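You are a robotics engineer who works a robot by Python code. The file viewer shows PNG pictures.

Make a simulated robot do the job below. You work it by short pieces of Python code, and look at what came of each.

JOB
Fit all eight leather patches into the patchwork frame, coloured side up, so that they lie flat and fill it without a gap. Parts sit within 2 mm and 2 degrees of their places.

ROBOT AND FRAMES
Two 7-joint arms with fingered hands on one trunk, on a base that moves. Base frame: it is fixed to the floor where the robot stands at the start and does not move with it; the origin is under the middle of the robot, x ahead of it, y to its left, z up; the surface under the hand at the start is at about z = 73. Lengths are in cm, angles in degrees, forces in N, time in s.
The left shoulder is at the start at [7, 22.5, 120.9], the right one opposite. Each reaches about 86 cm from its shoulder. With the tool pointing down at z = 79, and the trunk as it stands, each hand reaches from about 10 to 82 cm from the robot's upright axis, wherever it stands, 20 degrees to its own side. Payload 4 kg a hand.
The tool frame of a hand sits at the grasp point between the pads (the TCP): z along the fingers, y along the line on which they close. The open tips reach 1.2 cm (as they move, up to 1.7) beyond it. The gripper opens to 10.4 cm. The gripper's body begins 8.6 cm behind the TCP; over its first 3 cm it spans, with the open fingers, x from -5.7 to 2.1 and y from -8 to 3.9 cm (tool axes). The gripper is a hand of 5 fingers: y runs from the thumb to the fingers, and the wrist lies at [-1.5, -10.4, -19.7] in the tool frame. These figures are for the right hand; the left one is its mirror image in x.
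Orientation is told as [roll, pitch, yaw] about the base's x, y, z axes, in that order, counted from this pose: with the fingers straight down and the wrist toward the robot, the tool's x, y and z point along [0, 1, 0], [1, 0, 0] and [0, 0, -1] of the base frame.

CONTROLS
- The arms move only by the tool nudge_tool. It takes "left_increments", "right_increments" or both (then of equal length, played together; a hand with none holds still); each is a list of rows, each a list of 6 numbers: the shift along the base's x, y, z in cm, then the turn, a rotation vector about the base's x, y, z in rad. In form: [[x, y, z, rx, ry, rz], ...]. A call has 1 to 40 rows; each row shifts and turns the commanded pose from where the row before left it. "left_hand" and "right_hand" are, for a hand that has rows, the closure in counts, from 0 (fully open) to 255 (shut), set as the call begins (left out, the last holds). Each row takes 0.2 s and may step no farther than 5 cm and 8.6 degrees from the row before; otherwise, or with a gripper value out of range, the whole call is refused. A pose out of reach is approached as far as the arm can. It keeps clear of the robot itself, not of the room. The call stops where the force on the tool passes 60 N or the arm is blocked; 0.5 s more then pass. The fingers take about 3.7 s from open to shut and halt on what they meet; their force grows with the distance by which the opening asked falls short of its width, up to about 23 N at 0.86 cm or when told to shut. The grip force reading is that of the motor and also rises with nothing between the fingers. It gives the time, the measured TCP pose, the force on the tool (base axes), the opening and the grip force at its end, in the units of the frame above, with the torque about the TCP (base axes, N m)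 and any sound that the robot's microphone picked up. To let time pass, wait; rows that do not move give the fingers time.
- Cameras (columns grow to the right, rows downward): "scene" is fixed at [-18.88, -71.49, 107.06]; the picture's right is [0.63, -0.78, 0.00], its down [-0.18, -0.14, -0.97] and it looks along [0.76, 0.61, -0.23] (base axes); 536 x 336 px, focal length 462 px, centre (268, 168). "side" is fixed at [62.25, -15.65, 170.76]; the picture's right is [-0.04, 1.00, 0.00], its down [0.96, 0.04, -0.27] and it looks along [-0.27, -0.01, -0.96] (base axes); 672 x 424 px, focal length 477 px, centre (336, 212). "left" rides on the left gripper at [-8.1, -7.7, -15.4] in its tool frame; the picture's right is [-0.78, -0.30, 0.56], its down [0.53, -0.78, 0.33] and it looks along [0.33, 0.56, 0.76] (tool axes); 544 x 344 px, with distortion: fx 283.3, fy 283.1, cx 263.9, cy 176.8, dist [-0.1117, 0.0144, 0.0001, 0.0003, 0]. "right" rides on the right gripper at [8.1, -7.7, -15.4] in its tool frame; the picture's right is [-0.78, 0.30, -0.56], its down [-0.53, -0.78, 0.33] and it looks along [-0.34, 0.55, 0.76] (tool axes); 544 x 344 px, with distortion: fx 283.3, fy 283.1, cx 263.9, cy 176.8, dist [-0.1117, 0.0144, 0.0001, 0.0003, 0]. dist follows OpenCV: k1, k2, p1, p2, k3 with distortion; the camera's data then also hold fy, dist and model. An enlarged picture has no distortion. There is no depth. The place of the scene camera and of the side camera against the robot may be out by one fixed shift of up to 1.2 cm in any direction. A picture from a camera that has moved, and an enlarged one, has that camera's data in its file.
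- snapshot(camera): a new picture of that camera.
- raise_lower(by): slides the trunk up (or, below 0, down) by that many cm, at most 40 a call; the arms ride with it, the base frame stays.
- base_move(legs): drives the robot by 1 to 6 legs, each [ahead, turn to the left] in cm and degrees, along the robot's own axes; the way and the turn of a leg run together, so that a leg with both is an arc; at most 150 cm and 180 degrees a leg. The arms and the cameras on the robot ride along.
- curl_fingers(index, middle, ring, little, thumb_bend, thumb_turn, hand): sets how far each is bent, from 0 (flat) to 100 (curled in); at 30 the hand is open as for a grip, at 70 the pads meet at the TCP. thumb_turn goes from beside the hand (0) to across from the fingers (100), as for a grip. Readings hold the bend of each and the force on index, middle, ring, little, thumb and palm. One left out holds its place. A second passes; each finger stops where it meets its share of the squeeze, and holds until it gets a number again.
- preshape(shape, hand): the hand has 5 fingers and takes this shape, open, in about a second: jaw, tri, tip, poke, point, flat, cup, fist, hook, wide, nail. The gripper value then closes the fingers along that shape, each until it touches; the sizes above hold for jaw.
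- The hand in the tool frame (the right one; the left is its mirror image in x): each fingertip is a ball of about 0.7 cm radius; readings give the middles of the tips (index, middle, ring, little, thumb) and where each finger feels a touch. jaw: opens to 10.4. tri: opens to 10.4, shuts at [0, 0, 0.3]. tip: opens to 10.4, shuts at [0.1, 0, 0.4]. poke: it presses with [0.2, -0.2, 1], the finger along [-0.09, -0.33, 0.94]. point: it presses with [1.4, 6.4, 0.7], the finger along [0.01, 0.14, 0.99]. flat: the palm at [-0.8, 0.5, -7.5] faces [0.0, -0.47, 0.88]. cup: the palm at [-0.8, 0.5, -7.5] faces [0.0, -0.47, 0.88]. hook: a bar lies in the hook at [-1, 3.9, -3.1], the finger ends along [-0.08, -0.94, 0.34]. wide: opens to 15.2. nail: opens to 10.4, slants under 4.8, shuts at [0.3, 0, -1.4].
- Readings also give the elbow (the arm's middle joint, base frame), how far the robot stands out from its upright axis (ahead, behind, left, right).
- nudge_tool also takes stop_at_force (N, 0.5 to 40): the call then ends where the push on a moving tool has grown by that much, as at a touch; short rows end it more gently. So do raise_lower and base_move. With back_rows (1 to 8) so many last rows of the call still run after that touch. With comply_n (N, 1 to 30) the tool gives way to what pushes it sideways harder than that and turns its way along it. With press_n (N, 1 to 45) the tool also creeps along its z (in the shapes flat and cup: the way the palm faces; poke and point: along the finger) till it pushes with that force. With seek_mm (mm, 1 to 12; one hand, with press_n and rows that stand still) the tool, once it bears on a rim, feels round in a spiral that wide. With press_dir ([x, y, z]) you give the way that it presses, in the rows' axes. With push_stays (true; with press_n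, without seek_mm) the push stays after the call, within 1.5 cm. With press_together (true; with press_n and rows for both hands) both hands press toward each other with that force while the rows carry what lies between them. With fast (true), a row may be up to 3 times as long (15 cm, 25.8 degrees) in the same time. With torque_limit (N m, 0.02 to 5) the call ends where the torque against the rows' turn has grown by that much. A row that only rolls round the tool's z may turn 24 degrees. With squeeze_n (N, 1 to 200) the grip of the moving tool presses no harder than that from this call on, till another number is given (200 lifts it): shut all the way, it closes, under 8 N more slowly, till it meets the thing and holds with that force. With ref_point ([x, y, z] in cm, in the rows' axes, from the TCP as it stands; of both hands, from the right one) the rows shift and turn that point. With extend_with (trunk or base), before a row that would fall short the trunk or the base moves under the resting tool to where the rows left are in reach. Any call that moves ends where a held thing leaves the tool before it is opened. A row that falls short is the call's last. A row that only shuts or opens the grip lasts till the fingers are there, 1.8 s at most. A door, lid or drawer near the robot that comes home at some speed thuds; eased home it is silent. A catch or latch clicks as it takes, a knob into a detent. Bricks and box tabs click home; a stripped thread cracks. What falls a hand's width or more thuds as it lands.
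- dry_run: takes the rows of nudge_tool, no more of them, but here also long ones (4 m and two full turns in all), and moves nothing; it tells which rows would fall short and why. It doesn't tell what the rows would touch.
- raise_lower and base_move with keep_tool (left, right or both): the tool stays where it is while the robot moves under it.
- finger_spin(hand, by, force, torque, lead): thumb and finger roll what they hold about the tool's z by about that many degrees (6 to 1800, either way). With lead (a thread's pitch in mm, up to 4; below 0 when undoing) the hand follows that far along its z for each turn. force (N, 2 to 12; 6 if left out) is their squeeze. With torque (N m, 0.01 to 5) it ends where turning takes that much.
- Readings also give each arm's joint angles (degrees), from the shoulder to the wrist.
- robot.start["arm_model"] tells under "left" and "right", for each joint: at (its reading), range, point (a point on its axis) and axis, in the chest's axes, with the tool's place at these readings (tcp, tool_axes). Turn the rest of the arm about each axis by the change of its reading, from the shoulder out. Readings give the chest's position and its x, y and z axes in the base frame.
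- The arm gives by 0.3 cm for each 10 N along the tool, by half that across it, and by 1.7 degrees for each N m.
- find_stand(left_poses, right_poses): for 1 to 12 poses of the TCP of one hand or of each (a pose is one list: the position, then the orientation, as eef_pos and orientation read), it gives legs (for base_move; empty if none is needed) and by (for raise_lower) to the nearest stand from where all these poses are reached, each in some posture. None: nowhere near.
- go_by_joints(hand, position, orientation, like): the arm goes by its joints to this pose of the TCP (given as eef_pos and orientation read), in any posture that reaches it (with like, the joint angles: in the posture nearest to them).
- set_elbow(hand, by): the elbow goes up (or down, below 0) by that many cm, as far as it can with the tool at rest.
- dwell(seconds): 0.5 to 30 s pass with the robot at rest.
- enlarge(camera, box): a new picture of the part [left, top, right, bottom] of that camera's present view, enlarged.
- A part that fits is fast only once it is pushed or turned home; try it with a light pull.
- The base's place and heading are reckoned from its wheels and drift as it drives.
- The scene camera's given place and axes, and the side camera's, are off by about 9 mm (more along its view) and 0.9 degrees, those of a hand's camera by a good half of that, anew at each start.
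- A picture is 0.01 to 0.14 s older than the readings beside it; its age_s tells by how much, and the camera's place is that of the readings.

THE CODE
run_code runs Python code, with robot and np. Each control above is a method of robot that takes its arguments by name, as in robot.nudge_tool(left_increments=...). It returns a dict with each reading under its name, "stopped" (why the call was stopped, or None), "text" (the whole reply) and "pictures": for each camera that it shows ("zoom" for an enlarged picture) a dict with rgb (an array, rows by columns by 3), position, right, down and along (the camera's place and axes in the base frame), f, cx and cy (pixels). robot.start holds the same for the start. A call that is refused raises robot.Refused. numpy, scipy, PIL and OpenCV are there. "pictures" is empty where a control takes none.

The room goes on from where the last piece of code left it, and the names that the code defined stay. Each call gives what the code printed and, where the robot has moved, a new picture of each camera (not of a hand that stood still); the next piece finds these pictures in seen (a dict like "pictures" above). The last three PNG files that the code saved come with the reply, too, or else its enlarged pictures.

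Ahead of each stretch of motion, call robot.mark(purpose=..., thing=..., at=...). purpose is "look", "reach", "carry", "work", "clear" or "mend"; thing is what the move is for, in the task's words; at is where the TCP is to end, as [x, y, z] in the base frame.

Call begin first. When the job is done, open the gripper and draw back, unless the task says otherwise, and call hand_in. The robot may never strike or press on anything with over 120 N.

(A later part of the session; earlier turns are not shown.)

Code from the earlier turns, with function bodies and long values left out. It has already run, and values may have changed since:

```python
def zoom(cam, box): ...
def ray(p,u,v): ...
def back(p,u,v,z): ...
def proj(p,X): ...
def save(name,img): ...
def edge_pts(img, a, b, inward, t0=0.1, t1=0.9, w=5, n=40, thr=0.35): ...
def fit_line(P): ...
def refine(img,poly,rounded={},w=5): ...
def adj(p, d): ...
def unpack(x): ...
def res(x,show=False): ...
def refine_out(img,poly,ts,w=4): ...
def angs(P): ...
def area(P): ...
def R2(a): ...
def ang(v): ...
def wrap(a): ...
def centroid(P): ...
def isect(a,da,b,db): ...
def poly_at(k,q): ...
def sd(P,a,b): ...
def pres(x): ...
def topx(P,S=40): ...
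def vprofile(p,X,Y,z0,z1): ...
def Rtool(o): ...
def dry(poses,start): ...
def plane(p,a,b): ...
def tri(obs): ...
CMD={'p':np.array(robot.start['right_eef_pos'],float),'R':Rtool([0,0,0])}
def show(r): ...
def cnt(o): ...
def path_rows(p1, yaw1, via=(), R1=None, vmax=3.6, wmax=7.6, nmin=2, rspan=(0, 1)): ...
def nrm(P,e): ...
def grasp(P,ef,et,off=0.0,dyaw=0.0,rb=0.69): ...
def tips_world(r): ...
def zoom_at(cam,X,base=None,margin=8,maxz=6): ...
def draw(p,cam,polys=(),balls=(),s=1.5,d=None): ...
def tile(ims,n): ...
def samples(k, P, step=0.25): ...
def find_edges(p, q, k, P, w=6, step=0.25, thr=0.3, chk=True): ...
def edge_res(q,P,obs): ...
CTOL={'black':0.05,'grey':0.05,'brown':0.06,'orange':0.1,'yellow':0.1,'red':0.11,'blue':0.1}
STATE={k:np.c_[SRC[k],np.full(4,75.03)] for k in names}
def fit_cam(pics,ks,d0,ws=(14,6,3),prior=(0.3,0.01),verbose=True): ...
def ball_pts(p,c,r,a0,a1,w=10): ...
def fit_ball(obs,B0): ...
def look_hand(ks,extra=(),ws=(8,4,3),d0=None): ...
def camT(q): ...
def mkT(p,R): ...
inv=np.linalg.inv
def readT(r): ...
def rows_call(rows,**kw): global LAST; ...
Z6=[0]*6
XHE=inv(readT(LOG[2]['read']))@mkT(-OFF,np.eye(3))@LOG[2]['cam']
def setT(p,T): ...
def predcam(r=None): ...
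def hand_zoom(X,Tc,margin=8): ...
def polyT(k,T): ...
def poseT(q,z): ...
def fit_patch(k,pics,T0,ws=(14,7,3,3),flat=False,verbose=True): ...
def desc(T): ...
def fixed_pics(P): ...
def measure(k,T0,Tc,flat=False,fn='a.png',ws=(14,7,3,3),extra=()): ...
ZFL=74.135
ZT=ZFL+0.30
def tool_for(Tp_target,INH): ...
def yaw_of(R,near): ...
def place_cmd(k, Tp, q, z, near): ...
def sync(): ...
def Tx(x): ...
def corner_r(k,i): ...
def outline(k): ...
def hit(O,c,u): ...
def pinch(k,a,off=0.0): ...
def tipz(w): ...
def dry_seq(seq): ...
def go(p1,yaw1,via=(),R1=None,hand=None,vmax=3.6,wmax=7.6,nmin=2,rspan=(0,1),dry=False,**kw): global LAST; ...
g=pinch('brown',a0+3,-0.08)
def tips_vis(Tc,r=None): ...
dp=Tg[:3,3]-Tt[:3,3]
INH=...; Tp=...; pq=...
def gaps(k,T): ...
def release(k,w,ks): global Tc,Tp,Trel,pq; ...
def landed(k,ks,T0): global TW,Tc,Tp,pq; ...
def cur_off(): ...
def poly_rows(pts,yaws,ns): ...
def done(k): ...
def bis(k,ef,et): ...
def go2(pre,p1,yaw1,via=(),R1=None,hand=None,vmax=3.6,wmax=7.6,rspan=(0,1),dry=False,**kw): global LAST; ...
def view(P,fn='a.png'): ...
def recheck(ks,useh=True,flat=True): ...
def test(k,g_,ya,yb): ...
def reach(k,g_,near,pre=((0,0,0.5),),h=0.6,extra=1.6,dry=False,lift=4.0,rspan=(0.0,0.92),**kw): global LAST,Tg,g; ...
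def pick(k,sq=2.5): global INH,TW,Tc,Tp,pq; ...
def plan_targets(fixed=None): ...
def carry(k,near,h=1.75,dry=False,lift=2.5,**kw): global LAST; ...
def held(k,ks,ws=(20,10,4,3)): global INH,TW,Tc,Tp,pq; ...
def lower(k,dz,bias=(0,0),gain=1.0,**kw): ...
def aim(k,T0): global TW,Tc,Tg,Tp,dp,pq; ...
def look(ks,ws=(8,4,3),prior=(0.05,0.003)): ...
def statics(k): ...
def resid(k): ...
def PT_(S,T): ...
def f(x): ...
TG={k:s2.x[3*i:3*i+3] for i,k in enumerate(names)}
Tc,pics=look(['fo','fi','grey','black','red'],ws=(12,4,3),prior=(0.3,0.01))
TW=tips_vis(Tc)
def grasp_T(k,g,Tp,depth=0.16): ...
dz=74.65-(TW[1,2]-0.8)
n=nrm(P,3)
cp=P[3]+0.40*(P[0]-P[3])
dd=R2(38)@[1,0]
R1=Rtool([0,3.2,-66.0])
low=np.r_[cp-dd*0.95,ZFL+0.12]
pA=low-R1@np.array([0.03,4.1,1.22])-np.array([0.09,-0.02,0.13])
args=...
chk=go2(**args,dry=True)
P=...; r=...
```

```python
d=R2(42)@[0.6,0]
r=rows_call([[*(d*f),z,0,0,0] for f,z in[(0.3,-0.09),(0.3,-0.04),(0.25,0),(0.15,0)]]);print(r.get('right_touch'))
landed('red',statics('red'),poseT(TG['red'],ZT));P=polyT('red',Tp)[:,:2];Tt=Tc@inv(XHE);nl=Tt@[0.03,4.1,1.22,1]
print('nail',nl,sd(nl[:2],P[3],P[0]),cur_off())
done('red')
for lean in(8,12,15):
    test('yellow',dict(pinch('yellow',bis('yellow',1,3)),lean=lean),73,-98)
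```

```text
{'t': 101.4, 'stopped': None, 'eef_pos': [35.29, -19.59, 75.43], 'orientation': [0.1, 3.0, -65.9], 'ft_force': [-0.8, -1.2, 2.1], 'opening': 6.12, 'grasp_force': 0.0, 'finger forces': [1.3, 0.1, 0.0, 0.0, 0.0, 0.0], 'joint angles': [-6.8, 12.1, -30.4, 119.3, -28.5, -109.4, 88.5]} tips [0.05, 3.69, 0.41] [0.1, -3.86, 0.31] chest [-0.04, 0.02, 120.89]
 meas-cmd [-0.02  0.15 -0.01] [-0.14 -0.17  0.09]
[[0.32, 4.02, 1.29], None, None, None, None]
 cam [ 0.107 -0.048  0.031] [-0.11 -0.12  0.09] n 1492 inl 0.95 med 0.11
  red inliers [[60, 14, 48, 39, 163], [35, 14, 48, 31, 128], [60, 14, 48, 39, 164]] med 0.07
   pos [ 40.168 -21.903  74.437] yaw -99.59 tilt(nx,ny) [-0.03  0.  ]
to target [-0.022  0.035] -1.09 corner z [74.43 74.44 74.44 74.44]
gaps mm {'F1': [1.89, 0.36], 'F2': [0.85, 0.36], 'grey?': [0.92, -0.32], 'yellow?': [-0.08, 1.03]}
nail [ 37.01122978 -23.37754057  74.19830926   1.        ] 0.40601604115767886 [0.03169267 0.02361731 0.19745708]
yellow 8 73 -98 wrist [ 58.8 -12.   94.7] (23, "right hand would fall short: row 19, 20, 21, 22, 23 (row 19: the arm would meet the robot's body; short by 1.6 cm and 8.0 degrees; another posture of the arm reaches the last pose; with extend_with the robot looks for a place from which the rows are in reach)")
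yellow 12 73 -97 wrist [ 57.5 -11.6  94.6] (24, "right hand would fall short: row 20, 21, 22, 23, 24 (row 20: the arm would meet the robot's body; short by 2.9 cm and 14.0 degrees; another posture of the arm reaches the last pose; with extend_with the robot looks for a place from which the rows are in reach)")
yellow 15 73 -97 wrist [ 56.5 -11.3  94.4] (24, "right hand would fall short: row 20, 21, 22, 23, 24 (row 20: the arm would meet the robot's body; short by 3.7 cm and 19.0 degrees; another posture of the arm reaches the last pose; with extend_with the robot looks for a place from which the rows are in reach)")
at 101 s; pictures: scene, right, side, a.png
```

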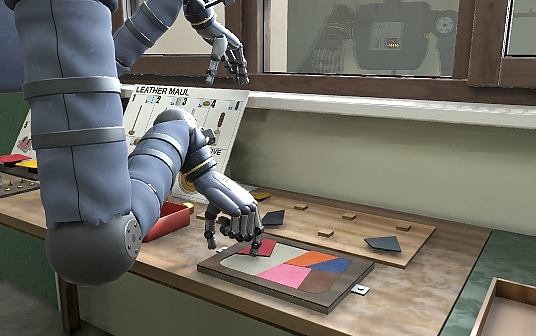

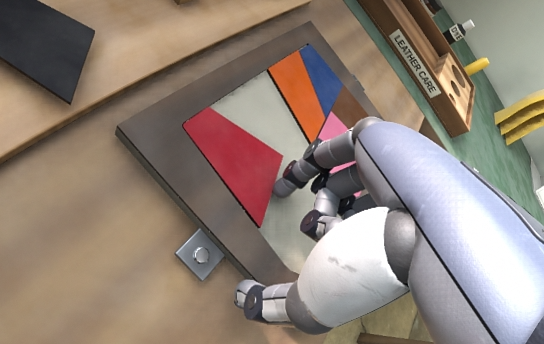

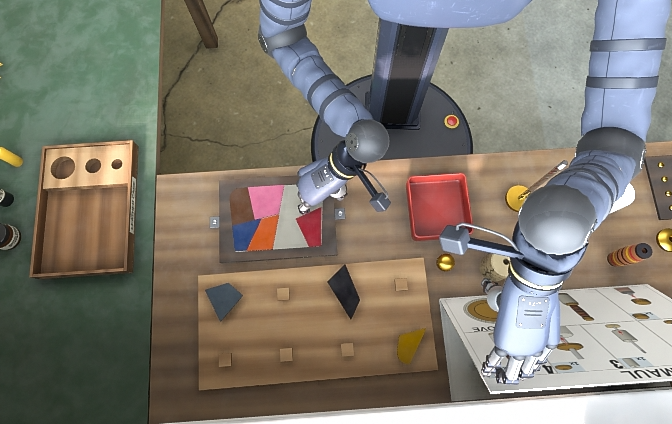

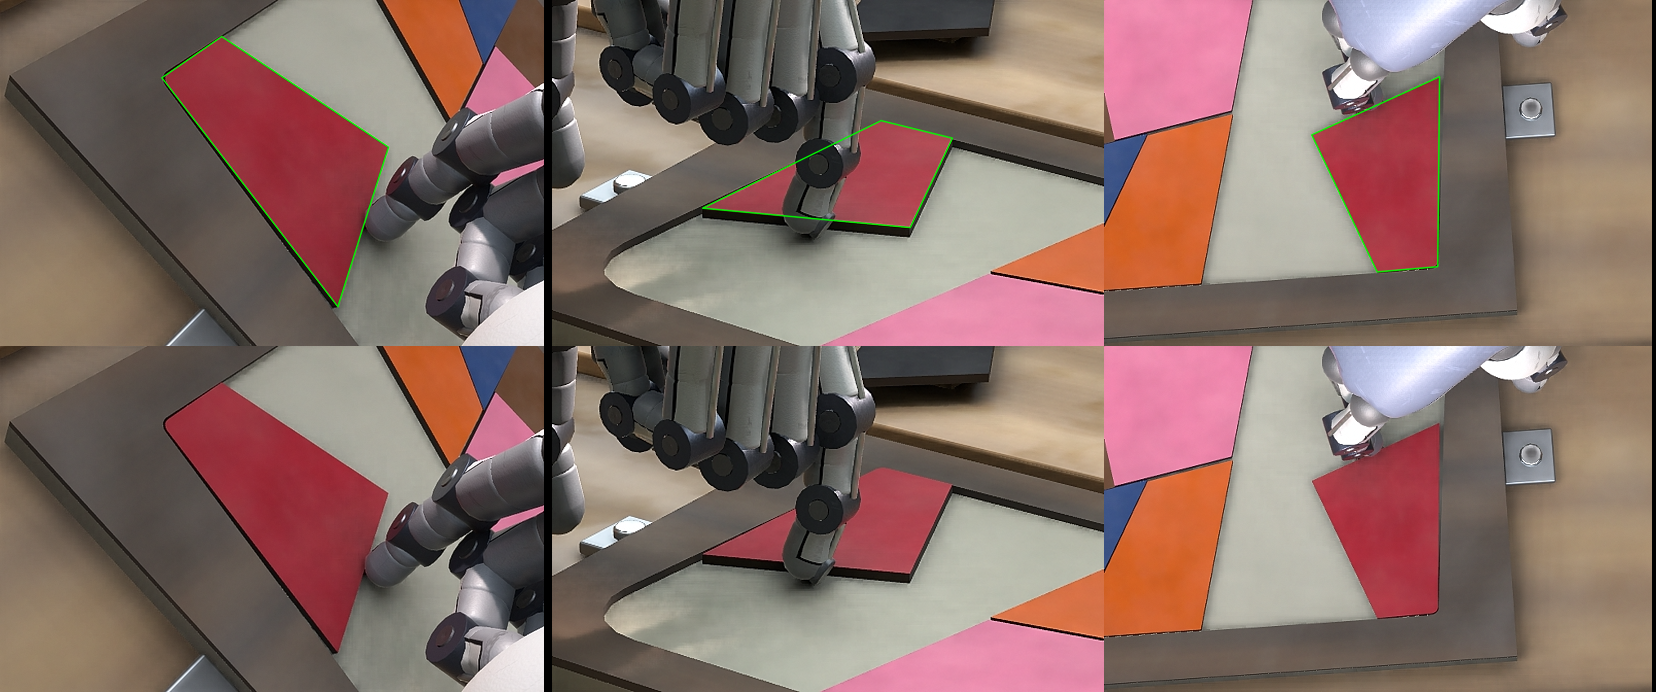

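```python
d=R2(55)@[0.22,0]
r=rows_call([[*(d*f),z,0,0,0] for f,z in[(0.5,0.01),(0.5,0.0)]]);print(r.get('right_touch'))
landed('red',statics('red'),poseT(TG['red'],ZT));P=polyT('red',Tp)[:,:2];Tt=Tc@inv(XHE);nl=Tt@[0.03,4.1,1.22,1]
print('nail',nl,sd(nl[:2],P[3],P[0]),cur_off())
done('red')
```

```text
{'t': 102.2, 'stopped': None, 'eef_pos': [35.48, -19.62, 75.38], 'orientation': [0.1, 3.2, -65.9], 'ft_force': [-1.1, 0.6, 0.5], 'opening': 5.96, 'grasp_force': 0.1, 'finger forces': [1.3, 0.0, 0.0, 0.0, 0.0, 0.0], 'joint angles': [-6.6, 11.9, -30.4, 119.0, -28.5, -109.4, 88.4]} tips [0.05, 3.69, 0.41] [0.1, -3.86, 0.31] chest [-0.05, 0.02, 120.89]
 meas-cmd [ 0.04 -0.06 -0.07] [ 0.04 -0.09  0.09]
[[0.3, 3.64, 0.93], None, None, None, None]
 cam [ 0.075  0.098 -0.063] [-0.   -0.05  0.13] n 1479 inl 0.96 med 0.11
  red inliers [[60, 14, 48, 35, 159], [34, 14, 48, 32, 129], [60, 14, 48, 34, 159]] med 0.11
   pos [ 40.21  -21.853  74.436] yaw -100.10 tilt(nx,ny) [-0.05  0.04]
to target [-0.064 -0.015] -0.58 corner z [74.43 74.44 74.44 74.44]
gaps mm {'F1': [1.01, 0.22], 'F2': [0.22, -0.04], 'grey?': [0.86, 0.2], 'yellow?': [0.85, 1.48]}
nail [ 37.12429184 -23.28789398  74.17453398   1.        ] 0.325940811550074 [ 0.01910212 -0.06846224  0.16814027]
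at 102 s; pictures: scene, side, a.png
```

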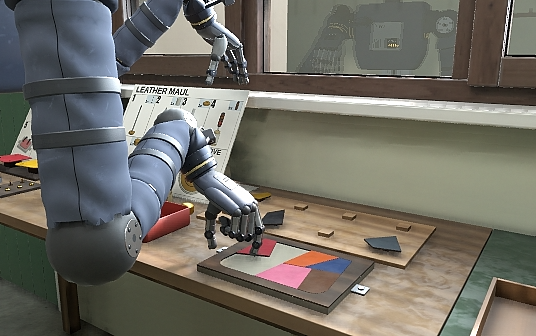

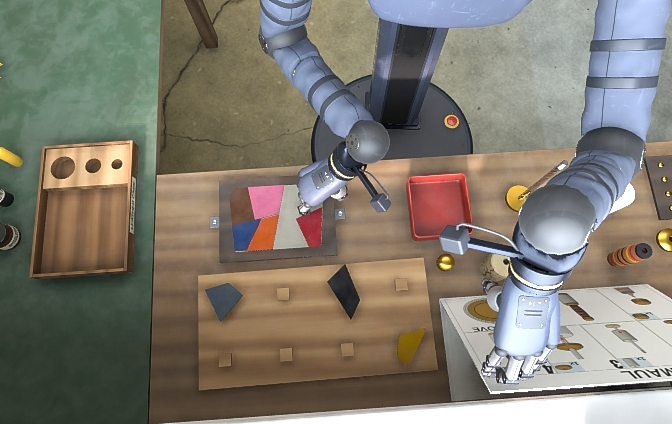

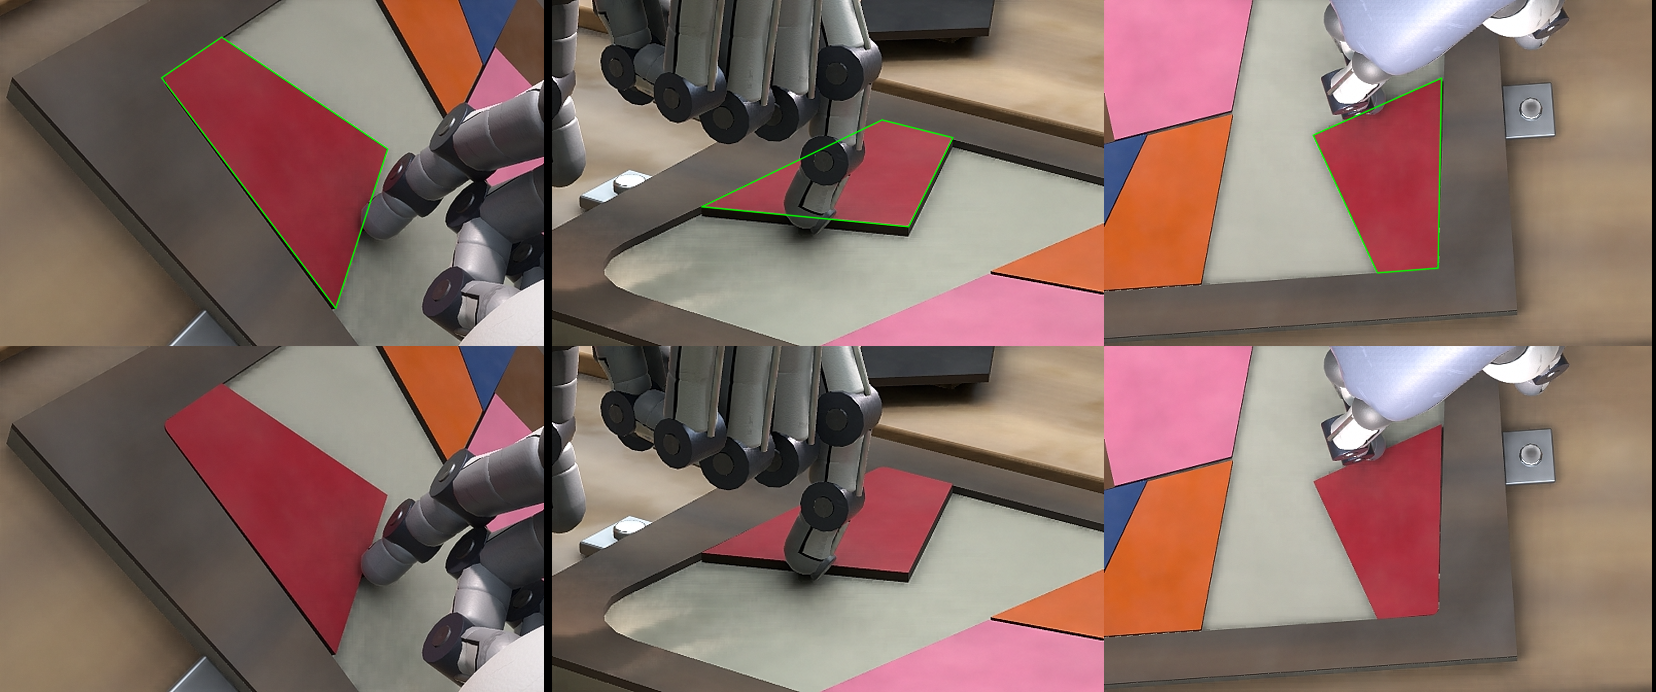

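```python
DEPTH=0.135
gg=pinch('grey',bis('grey',3,1),0.1);print(gg)
kw=dict(pre=[[*(n*0.3),0.03],[*(n*0.4),0.35]],lift=3.0)
chk=reach('grey',gg,-48,dry=True,**kw);print(chk)
if 'every' in chk[1]:
    reach('grey',gg,-48,**kw)
    recheck(['red'],useh=False)
```

```text
{'bf': array([ 2.11132599, -2.39508841]), 'bt': array([-2.54452128,  2.80467081]), 'v': array([ 0.66706784, -0.74499698]), 'mid': array([-0.18324425,  0.16754135]), 'w': np.float64(5.559570881791721), 'yaw': np.float64(-48.15883942935757), 'af': np.float64(-10.181721147512178), 'at': np.float64(10.181721147512178), 'mf': np.float64(3.1671683377289073), 'mt': np.float64(1.9185209222762731)}
(15, 'every row is in reach')
{'t': 105.4, 'stopped': None, 'eef_pos': [55.31, -38.59, 75.49], 'orientation': [0.3, -0.7, -48.2], 'ft_force': [0.2, -0.3, 0.8], 'opening': 7.33, 'grasp_force': 0.1, 'finger forces': [0.0, 0.1, 0.0, 0.0, 0.0, 0.0], 'joint angles': [14.6, 25.5, -12.1, 88.9, -4.6, -78.3, 59.9]} tips [-0.06, 4.29, 0.37] [-0.05, -4.44, 0.35] chest [-0.02, 0.0, 120.85]
 cam [-0.15  -0.139  0.028] [-0.08  0.34 -0.05] n 246 inl 0.99 med 0.08
  grey inliers [[35, 29, 48, 44, 156], [35, 27, 48, 52, 162], [1, 11, 48, 24, 89]] med 0.07
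   pos [ 55.48  -38.678  75.03 ] yaw 0.01 tilt(nx,ny) [0. 0.]
tips in patch [[2.846, -3.225, 0.339], [-2.951, 3.302, 0.237]] left [-0.116  0.016 -0.418]
  red inliers [[60, 14, 48, 44, 166], [60, 14, 48, 44, 166]] med 0.13
   pos [ 40.212 -21.856  74.435] yaw -100.04 tilt(nx,ny) [0. 0.]
red err mm [0.66 0.12] deg 0.64  {'F1': [1.09, 0.21], 'F2': [0.23, -0.06], 'grey?': [0.86, 0.14], 'yellow?': [0.81, 1.5]}
at 105 s; pictures: scene, right, side, a.png
```

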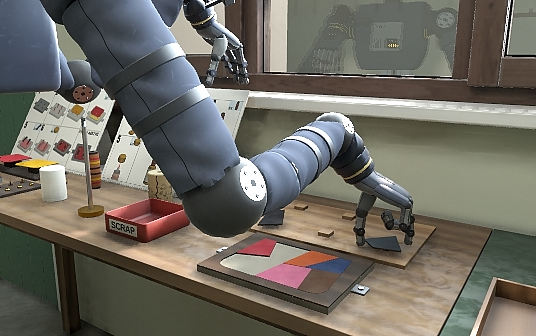

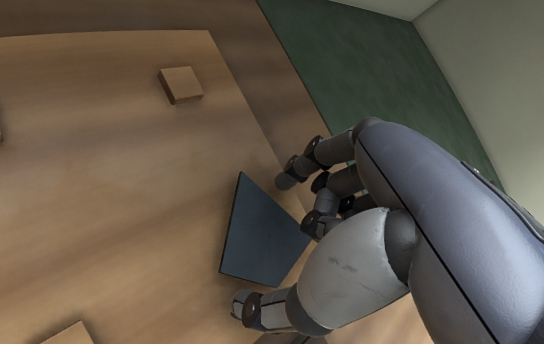

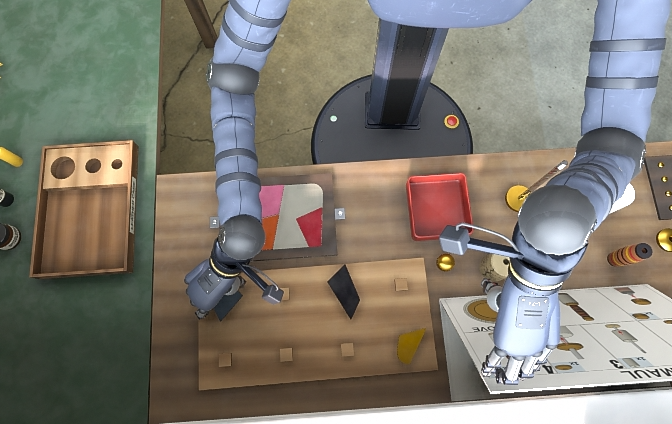

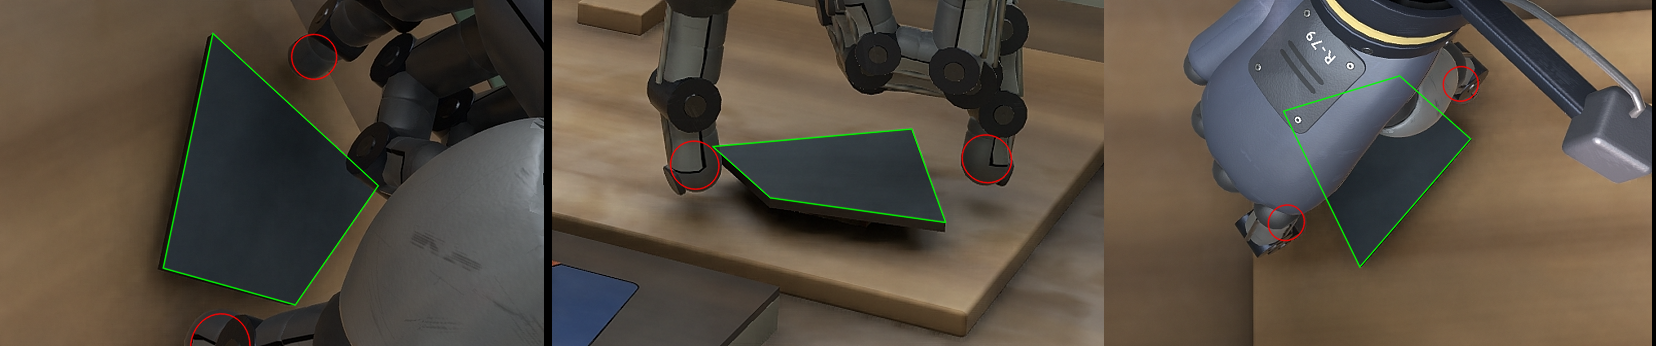

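```python
def pick(k,sq=2.0):
    global Tc,Tp,TW,pq,INH
    go(CMD['p']+dp*[0.85,0.85,1],CMD['yaw'],R1=CMD['R'],vmax=1.2)
    aim(k,Tp)
    assert np.abs(dp).max()<0.3
    c=dp if (np.abs(dp)>[0.12,0.12,0.05]).any() else np.zeros(3)
    r=rows_call([[*c,0,0,0],Z6,Z6],right_hand=255,squeeze_n=sq);print(r.get('right_touch'),r.get('right_mean force'))
    Tc0=mkT(c*0.6,np.eye(3))@Tc
    Tp,pq=measure(k,Tp,Tc0,fn=None,ws=(24,12,6,3))
    Tp,pq=measure(k,Tp,None,fn=None,ws=(6,3,3));STATE[k]=polyT(k,Tp)
    pics=[setT(zoom('right',[0,0,544,344]),Tc0),hand_zoom(STATE[k],Tc0,14)]
    d=fit_cam(pics,statics(k)+[k],np.zeros(6),ws=(14,6,3),prior=(0.1,0.002));Tc=camT(adj(pics[0],d))
    Tp,pq=measure(k,Tp,Tc,fn='a.png',ws=(3,3));INH=inv(Tc@inv(XHE))@Tp;print('in hand',desc(INH))
    TW=tips_vis(Tc);tp=(TW-Tp[:3,3])@Tp[:3,:3];print('tips in patch',np.round(tp,3).tolist())
    return r['right_grasp_force']>1 and (tp[:,2]<-0.0).all() and (tp[:,2]>-0.32).all()
print(pick('grey'))
GOAL=plan_targets()
for k in GOAL: print(k,np.round(GOAL[k]-TG[k],3),gaps(k,poseT(GOAL[k],ZT)))
```

```text
{'t': 106.3, 'stopped': None, 'eef_pos': [55.29, -38.57, 75.13], 'orientation': [0.3, -0.7, -48.2], 'ft_force': [-0.1, 0.2, -0.2], 'opening': 7.33, 'grasp_force': 0.1, 'finger forces': [0.1, 0.0, 0.0, 0.1, 0.0, 0.0], 'joint angles': [14.3, 25.4, -12.1, 88.7, -4.8, -77.8, 60.1]} tips [-0.06, 4.29, 0.37] [-0.05, -4.44, 0.35] chest [-0.03, 0.01, 120.85]
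 rows 3 meas-cmd [ 0.14  0.04 -0.11] [ 0.39 -0.05 -0.04]
 cam [-0.053 -0.077  0.002] [-0.08  0.33 -0.02] n 248 inl 1.0 med 0.08
  grey inliers [[32, 29, 48, 43, 152], [35, 27, 48, 52, 162], [1, 12, 48, 24, 88]] med 0.05
   pos [ 55.478 -38.678  75.03 ] yaw 0.01 tilt(nx,ny) [0. 0.]
tips in patch [[2.731, -3.244, 0.03], [-3.064, 3.285, -0.073]] left [-0.002  0.034 -0.108]
{'t': 107.4, 'stopped': None, 'eef_pos': [55.2, -38.53, 75.12], 'orientation': [0.3, -0.7, -48.2], 'ft_force': [0.1, 1.1, -0.2], 'opening': 5.5, 'grasp_force': 2.3, 'finger forces': [0.8, 0.0, 0.0, 0.0, 0.6, 0.0], 'joint angles': [14.2, 25.4, -12.1, 88.8, -4.8, -77.7, 60.1]} tips [0.0, 3.43, 0.36] [0.01, -3.37, 0.32] chest [-0.03, 0.01, 120.85]
 meas-cmd [ 0.05  0.04 -0.01] [ 0.39 -0.05 -0.04]
[[0.07, 2.8, 0.45], None, None, None, [0.06, -2.67, 0.32]] [0.12, -0.03, -0.29]
  grey inliers [[30, 23, 48, 39, 145], [35, 14, 45, 49, 144], [1, 13, 11, 22, 92]] med 0.18
   pos [ 55.629 -38.777  75.018] yaw 0.02 tilt(nx,ny) [-0.05 -0.01]
  grey inliers [[35, 14, 45, 49, 146], [2, 11, 48, 22, 85]] med 0.06
   pos [ 55.588 -38.788  75.034] yaw -0.03 tilt(nx,ny) [-0.    0.01]
 cam [ 0.026  0.037 -0.009] [-0.    0.01  0.02] n 163 inl 0.97 med 0.06
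  grey inliers [[30, 22, 48, 39, 147], [35, 14, 45, 49, 146], [3, 12, 48, 22, 89]] med 0.04
   pos [ 55.588 -38.788  75.034] yaw -0.03 tilt(nx,ny) [-0.    0.01]
in hand pos [0.092 0.249 0.285] yaw 41.67 tilt(nx,ny) [0.01 0.81]
tips in patch [[2.047, -2.438, -0.031], [-2.467, 2.647, -0.086]]
True
grey [ 0.009 -0.059  0.069] {'F2': [0.78, 0.7], 'black?': [0.46, 0.55], 'orange': [1.15, 1.2], 'red': [1.39, 0.75]}
black [ 0.011 -0.083 -0.033] {'F0': [0.76, 0.85], 'grey?': [0.94, 1.01], 'orange': [0.91, 0.91], 'pink': [1.53, 1.5], 'yellow?': [1.42, 1.43]}
yellow [ 0.034 -0.051  0.068] {'F0': [1.0, 0.95], 'F1': [1.35, 1.24], 'black?': [0.3, 0.27], 'red': [0.75, 1.37]}
at 107 s; pictures: scene, right, side, a.png
```

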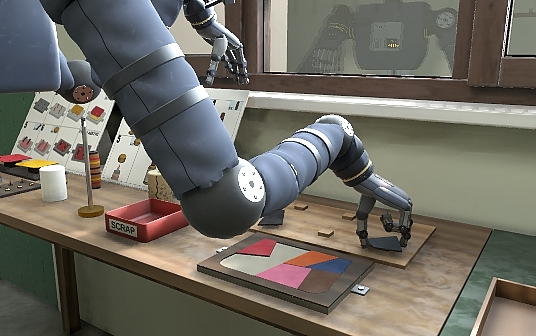

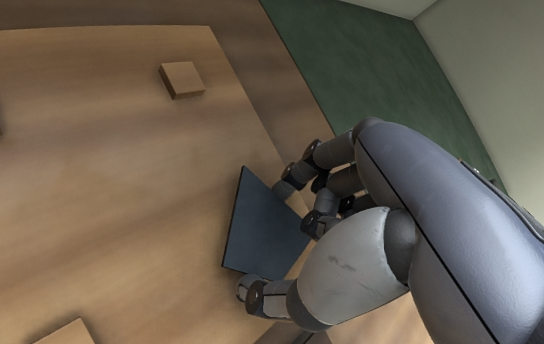

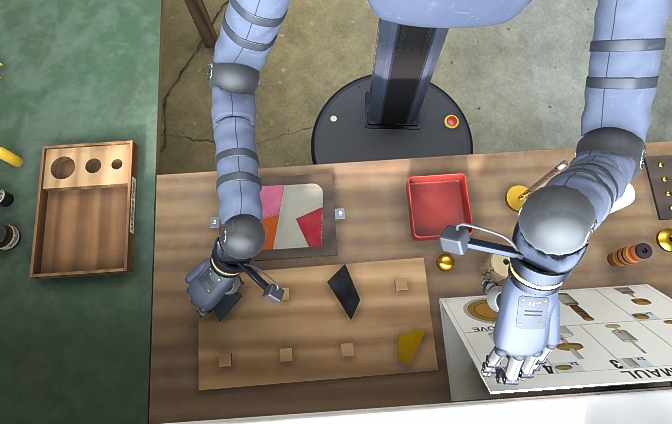

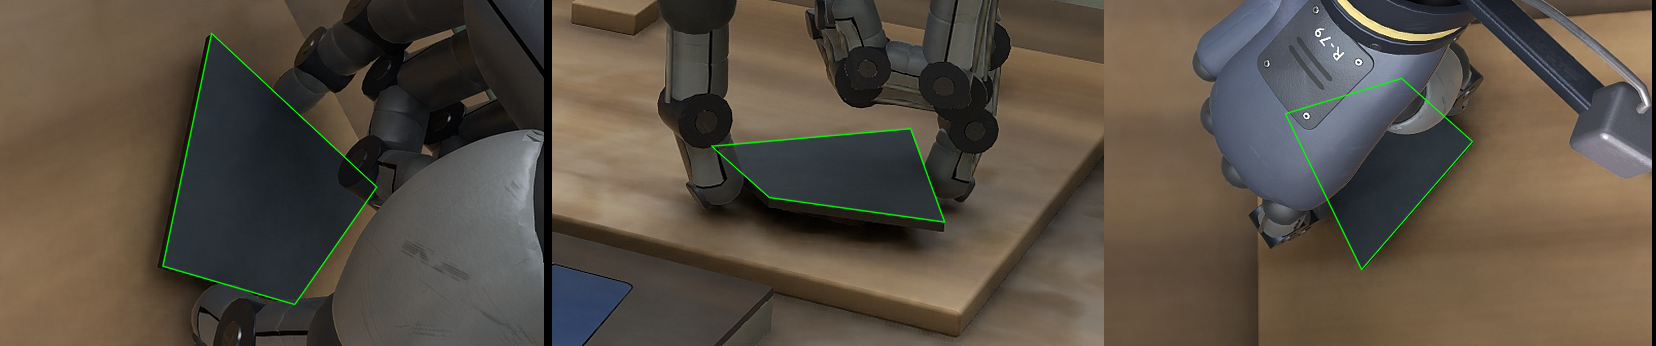

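```python
GOAL['grey']=GOAL['grey']+[0.005,-0.055,0.05];print(gaps('grey',poseT(GOAL['grey'],ZT)))
OFFP=np.array([0.11,-0.02,0.17])
carry('grey',16,h=1.7,lift=2.2,squeeze_n=1.5);resid('grey')
```

```text
{'F2': [0.82, 0.68], 'black?': [0.24, 0.37], 'orange': [0.59, 0.69], 'red': [1.87, 1.28]}
{'t': 110.7, 'stopped': None, 'eef_pos': [42.08, -26.6, 76.25], 'orientation': [0.3, -0.8, 16.2], 'ft_force': [-0.3, 0.2, 0.7], 'opening': 5.33, 'grasp_force': 1.3, 'finger forces': [0.9, 0.0, 0.0, 0.0, 1.0, 0.0], 'joint angles': [-8.7, 48.5, -19.5, 117.5, 27.8, -51.5, 21.4]} tips [0.0, 3.43, 0.36] [0.01, -3.37, 0.32] chest [-0.04, 0.01, 120.94]
[[0.05, 2.79, 0.41], None, None, None, [0.07, -2.68, 0.35]]
 cam [-0.157  0.066 -0.017] [ 0.04  0.01 -0.  ] n 1170 inl 0.98 med 0.12
  grey inliers [[29, 19, 48, 32, 137], [34, 16, 19, 34, 108], [0, 3, 48, 19, 74]] med 0.11
   pos [ 42.229 -26.434  76.056] yaw 64.55 tilt(nx,ny) [-0.13  0.07]
in hand pos [0.101 0.219 0.295] yaw 41.67 tilt(nx,ny) [0.4  0.73]
tips in patch [[2.06, -2.466, -0.025], [-2.454, 2.62, -0.072]] bottoms [75.34 75.18] vis-cmd [0.126 0.003 0.101]
to goal [ 0.015 -0.025] -0.09 {'F2': [1.0, 0.75], 'black?': [0.18, 0.36], 'orange': [0.8, 0.97], 'red': [1.51, 1.03]}
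   res [(29, 0.11), (25, -0.09), (48, 0.08), (35, -0.08)]
   res [(34, 0.14), (17, -0.17), (23, -0.03), (34, 0.13)]
   res [(1, 1.7), (3, -0.1), (48, 0.03), (22, 0.01)]
at 111 s; pictures: scene, right, side, a.png
```

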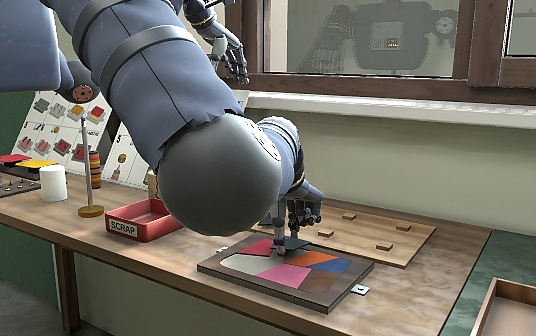

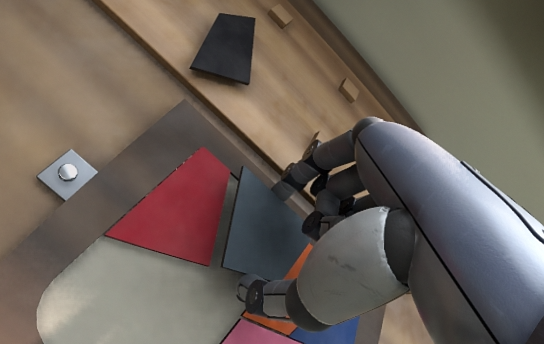

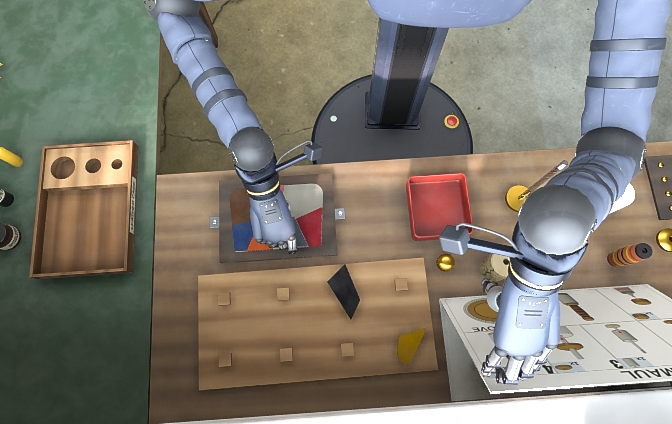

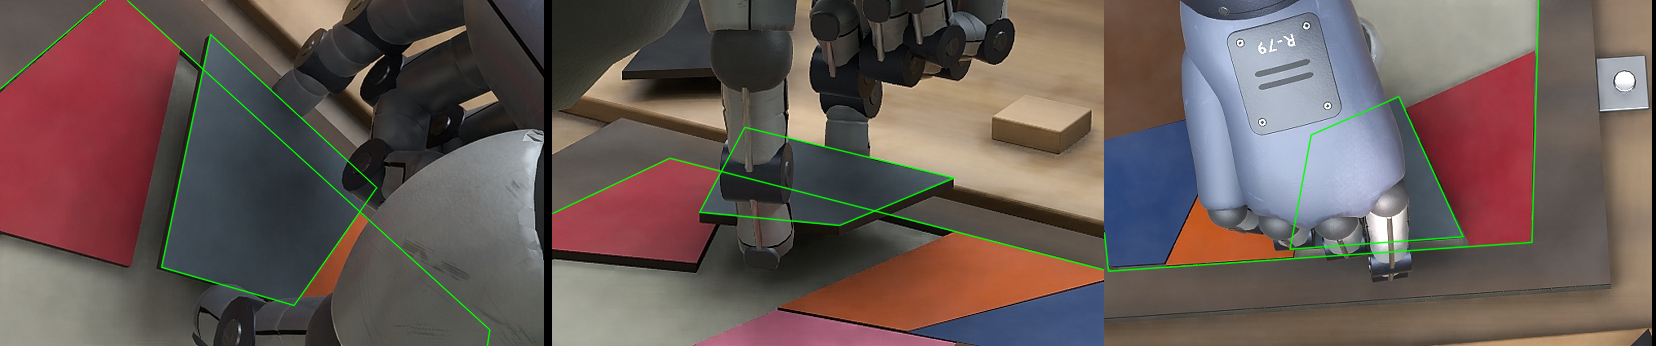

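```python
r=lower('grey',-0.45,gain=0.7);held('grey',statics('grey'))
dz=74.59-(TW[0,2]-0.7)
r=lower('grey',max(dz,-0.42),gain=0.8);held('grey',statics('grey'));resid('grey');print(r.get('right_touch'))
```

```text
{'t': 111.8, 'stopped': None, 'eef_pos': [41.86, -26.52, 75.77], 'orientation': [0.4, -0.9, 16.3], 'ft_force': [0.1, -0.5, -0.1], 'opening': 5.33, 'grasp_force': 1.5, 'finger forces': [1.0, 0.0, 0.1, 0.1, 1.1, 0.0], 'joint angles': [-8.8, 48.1, -19.8, 116.9, 27.3, -51.0, 21.2]} tips [0.0, 3.43, 0.36] [0.01, -3.37, 0.32] chest [-0.03, 0.01, 120.94]
 rows 3 meas-cmd [-0.07  0.1  -0.03] [0.4  0.02 0.23]
 cam [-0.018 -0.1    0.091] [-0.14  0.09  0.03] n 1190 inl 0.96 med 0.12
  grey inliers [[30, 20, 48, 30, 136], [34, 16, 18, 33, 104], [0, 3, 48, 22, 74]] med 0.1
   pos [ 42.214 -26.393  75.635] yaw 64.54 tilt(nx,ny) [-0.2   0.05]
in hand pos [0.105 0.219 0.292] yaw 41.63 tilt(nx,ny) [0.4  0.67]
tips in patch [[2.056, -2.47, -0.031], [-2.454, 2.619, -0.071]] bottoms [74.91 74.75] vis-cmd [0.101 0.059 0.127]
to goal [ 0.031 -0.066] -0.08 {'F2': [1.11, 0.87], 'black?': [0.22, 0.4], 'orange': [1.19, 1.35], 'red': [1.09, 0.59]}
{'t': 112.4, 'stopped': None, 'eef_pos': [41.93, -26.64, 75.45], 'orientation': [0.3, -0.8, 16.3], 'ft_force': [0.0, -0.3, -0.5], 'opening': 5.33, 'grasp_force': 1.3, 'finger forces': [1.2, 0.0, 0.0, 0.1, 1.0, 0.0], 'joint angles': [-9.0, 48.0, -19.8, 116.5, 27.2, -50.5, 21.1]} tips [0.0, 3.43, 0.36] [0.01, -3.37, 0.32] chest [-0.03, 0.01, 120.94]
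 rows 3 meas-cmd [-0.02  0.03 -0.02] [0.27 0.09 0.29]
 cam [-0.086 -0.046 -0.021] [0.   0.07 0.13] n 1158 inl 0.97 med 0.12
  grey inliers [[30, 18, 48, 30, 139], [34, 16, 19, 34, 109], [0, 2, 47, 19, 74]] med 0.22
   pos [ 42.175 -26.446  75.368] yaw 64.49 tilt(nx,ny) [-0.16  0.35]
in hand pos [0.108 0.224 0.267] yaw 41.68 tilt(nx,ny) [0.7  0.83]
tips in patch [[2.052, -2.466, -0.048], [-2.462, 2.619, -0.106]] bottoms [74.62 74.46] vis-cmd [0.034 0.054 0.159]
to goal [ 0.069 -0.013] -0.03 {'F2': [1.52, 1.33], 'black?': [-0.34, -0.19], 'orange': [0.63, 0.76], 'red': [1.41, 0.87]}
   res [(30, 0.5), (26, -0.63), (48, 0.01), (35, 0.46)]
   res [(34, 0.02), (17, 0.2), (23, -0.2), (35, -0.33)]
   res [(1, 2.23), (2, 0.37), (48, 0.2), (23, -0.1)]
[[0.11, 2.99, 0.52], None, None, None, [0.04, -2.7, 0.23]]
at 112 s; pictures: scene, right, side, a.png
```

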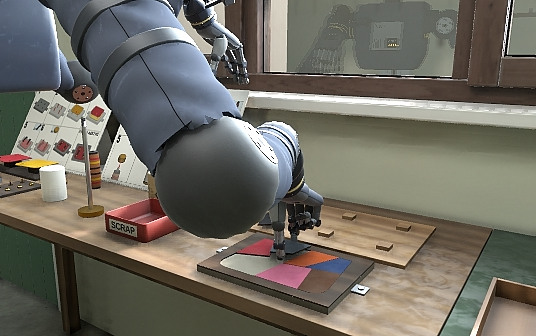

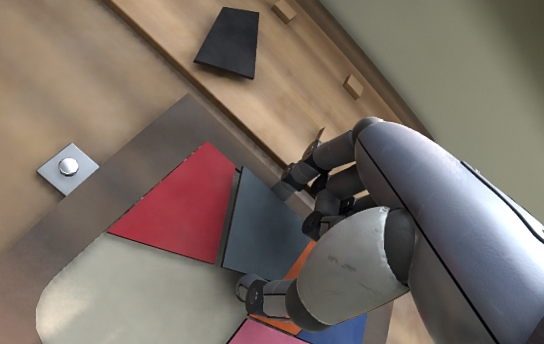

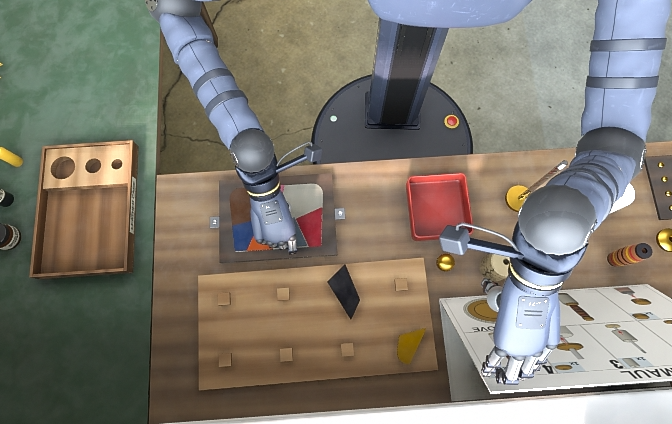

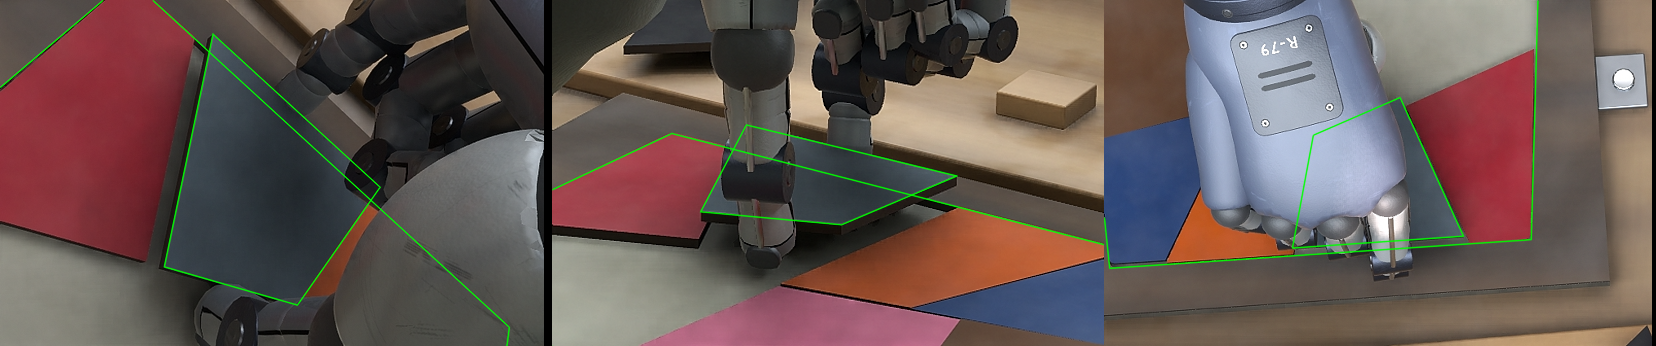

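```python
held('grey',statics('grey'));resid('grey')
if GOAL['grey'][0]-Tp[0,3]>0.04:
    d=GOAL['grey'][:2]-Tp[:2,3]
    r=rows_call([[d[0]+0.015,d[1]*0.5,0.01,0,0,0]]);held('grey',statics('grey'));resid('grey')
```

```text
cam [-0.085 -0.046 -0.022] [0.   0.07 0.13] n 1159 inl 0.97 med 0.12
  grey inliers [[30, 18, 48, 34, 142], [34, 16, 19, 34, 109], [0, 2, 47, 19, 73]] med 0.22
   pos [ 42.175 -26.446  75.369] yaw 64.49 tilt(nx,ny) [-0.15  0.33]
in hand pos [0.108 0.224 0.267] yaw 41.69 tilt(nx,ny) [0.68 0.83]
tips in patch [[2.053, -2.466, -0.048], [-2.462, 2.618, -0.107]] bottoms [74.62 74.46] vis-cmd [0.034 0.053 0.159]
to goal [ 0.069 -0.013] -0.03 {'F2': [1.52, 1.33], 'black?': [-0.34, -0.19], 'orange': [0.63, 0.76], 'red': [1.42, 0.87]}
   res [(30, 0.49), (26, -0.6), (48, 0.02), (38, 0.45)]
   res [(34, 0.04), (17, 0.18), (23, -0.18), (35, -0.35)]
   res [(1, 2.41), (2, 0.41), (48, 0.2), (22, -0.11)]
{'t': 112.9, 'stopped': None, 'eef_pos': [42.02, -26.45, 75.56], 'orientation': [0.3, -0.9, 16.1], 'ft_force': [0.1, 0.7, 0.5], 'opening': 5.33, 'grasp_force': 1.5, 'finger forces': [1.8, 0.0, 0.0, 0.0, 1.0, 0.0], 'joint angles': [-8.7, 48.0, -19.9, 116.3, 27.4, -50.5, 20.9]} tips [-0.01, 3.27, 0.43] [0.01, -3.37, 0.32] chest [-0.03, 0.01, 120.94]
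 meas-cmd [-0.02  0.23  0.08] [ 0.3  -0.01  0.09]
 cam [0.071 0.141 0.135] [ 0.02 -0.04 -0.06] n 1170 inl 0.97 med 0.13
  grey inliers [[31, 19, 48, 33, 140], [34, 16, 18, 34, 108], [2, 2, 44, 21, 72]] med 0.1
   pos [ 42.328 -26.511  75.346] yaw 64.52 tilt(nx,ny) [-0.24  0.13]
in hand pos [0.1   0.222 0.294] yaw 41.65 tilt(nx,ny) [0.5  0.68]
tips in patch [[1.946, -2.351, -0.101], [-2.453, 2.624, -0.07]] bottoms [74.56 74.46] vis-cmd [0.103 0.004 0.154]
to goal [-0.084  0.052] -0.06 {'F2': [0.08, -0.14], 'black?': [0.73, 0.9], 'orange': [0.15, 0.3], 'red': [2.67, 2.16]}
   res [(31, 0.14), (25, -0.15), (48, 0.07), (36, -0.0)]
   res [(34, 0.14), (16, -0.07), (24, 0.36), (34, 0.02)]
   res [(2, -0.01), (2, 0.04), (44, 0.03), (24, -0.03)]
at 113 s; pictures: scene, side, a.png
```

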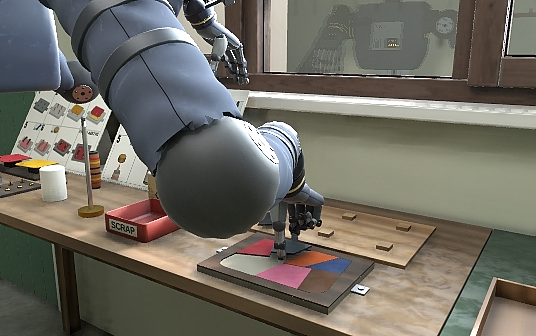

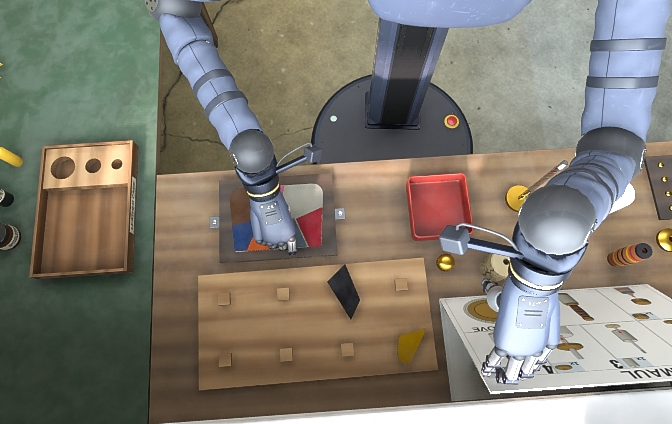

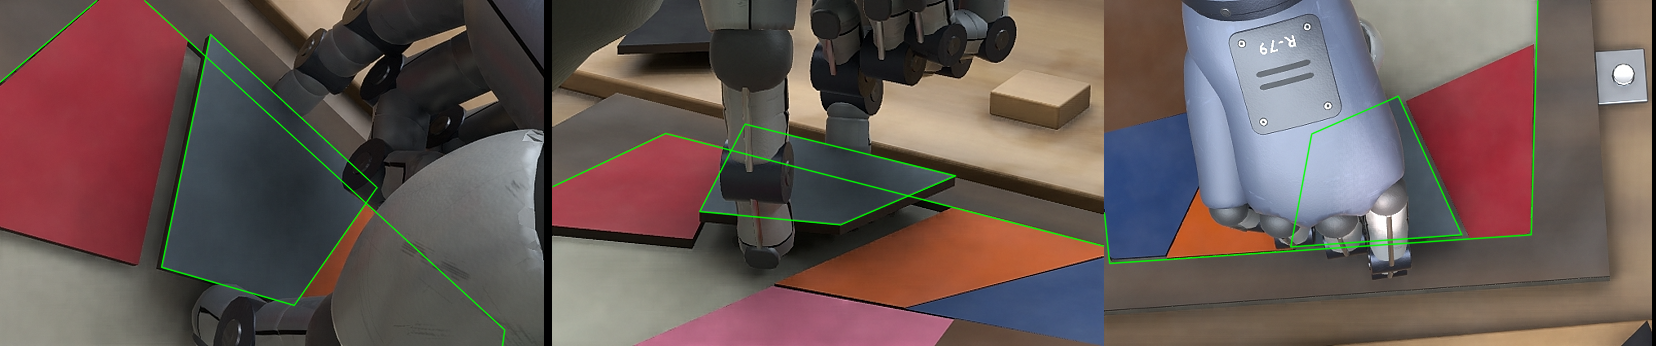

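```python
r=rows_call([[-0.06,0.045,0.08,0,0,0]]);held('grey',statics('grey'));resid('grey');print(r.get('right_touch'))
```

```text
{'t': 113.4, 'stopped': None, 'eef_pos': [42.15, -26.58, 75.48], 'orientation': [0.3, -0.9, 16.1], 'ft_force': [-0.4, 0.2, -0.1], 'opening': 5.33, 'grasp_force': 1.7, 'finger forces': [1.0, 0.1, 0.0, 0.1, 1.1, 0.0], 'joint angles': [-8.8, 48.0, -19.9, 116.5, 27.3, -50.7, 21.1]} tips [-0.01, 3.27, 0.43] [0.01, -3.37, 0.32] chest [-0.03, 0.01, 120.94]
 meas-cmd [ 0.17  0.05 -0.08] [ 0.3  -0.01  0.09]
 cam [-0.059  0.042 -0.134] [ 0.01 -0.06 -0.06] n 1171 inl 0.97 med 0.13
  grey inliers [[30, 19, 48, 35, 141], [34, 16, 17, 32, 106], [0, 2, 47, 22, 73]] med 0.13
   pos [ 42.28  -26.446  75.401] yaw 64.51 tilt(nx,ny) [-0.25  0.02]
in hand pos [0.09  0.224 0.319] yaw 41.66 tilt(nx,ny) [0.4  0.62]
tips in patch [[1.951, -2.342, -0.079], [-2.449, 2.632, -0.041]] bottoms [74.63 74.55] vis-cmd [0.109 0.032 0.153]
to goal [-0.036 -0.013] -0.05 {'F2': [0.48, 0.28], 'black?': [0.6, 0.76], 'orange': [0.75, 0.89], 'red': [1.88, 1.35]}
   res [(30, -0.1), (25, 0.0), (48, 0.02), (38, -0.25)]
   res [(34, 0.01), (16, -0.05), (24, 0.61), (32, 0.16)]
   res [(2, -0.1), (47, -0.18), (24, 0.03)]
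[[0.11, 2.83, 0.29], None, None, None, [0.09, -2.63, 0.28]]
at 113 s; pictures: scene, side, a.png
```

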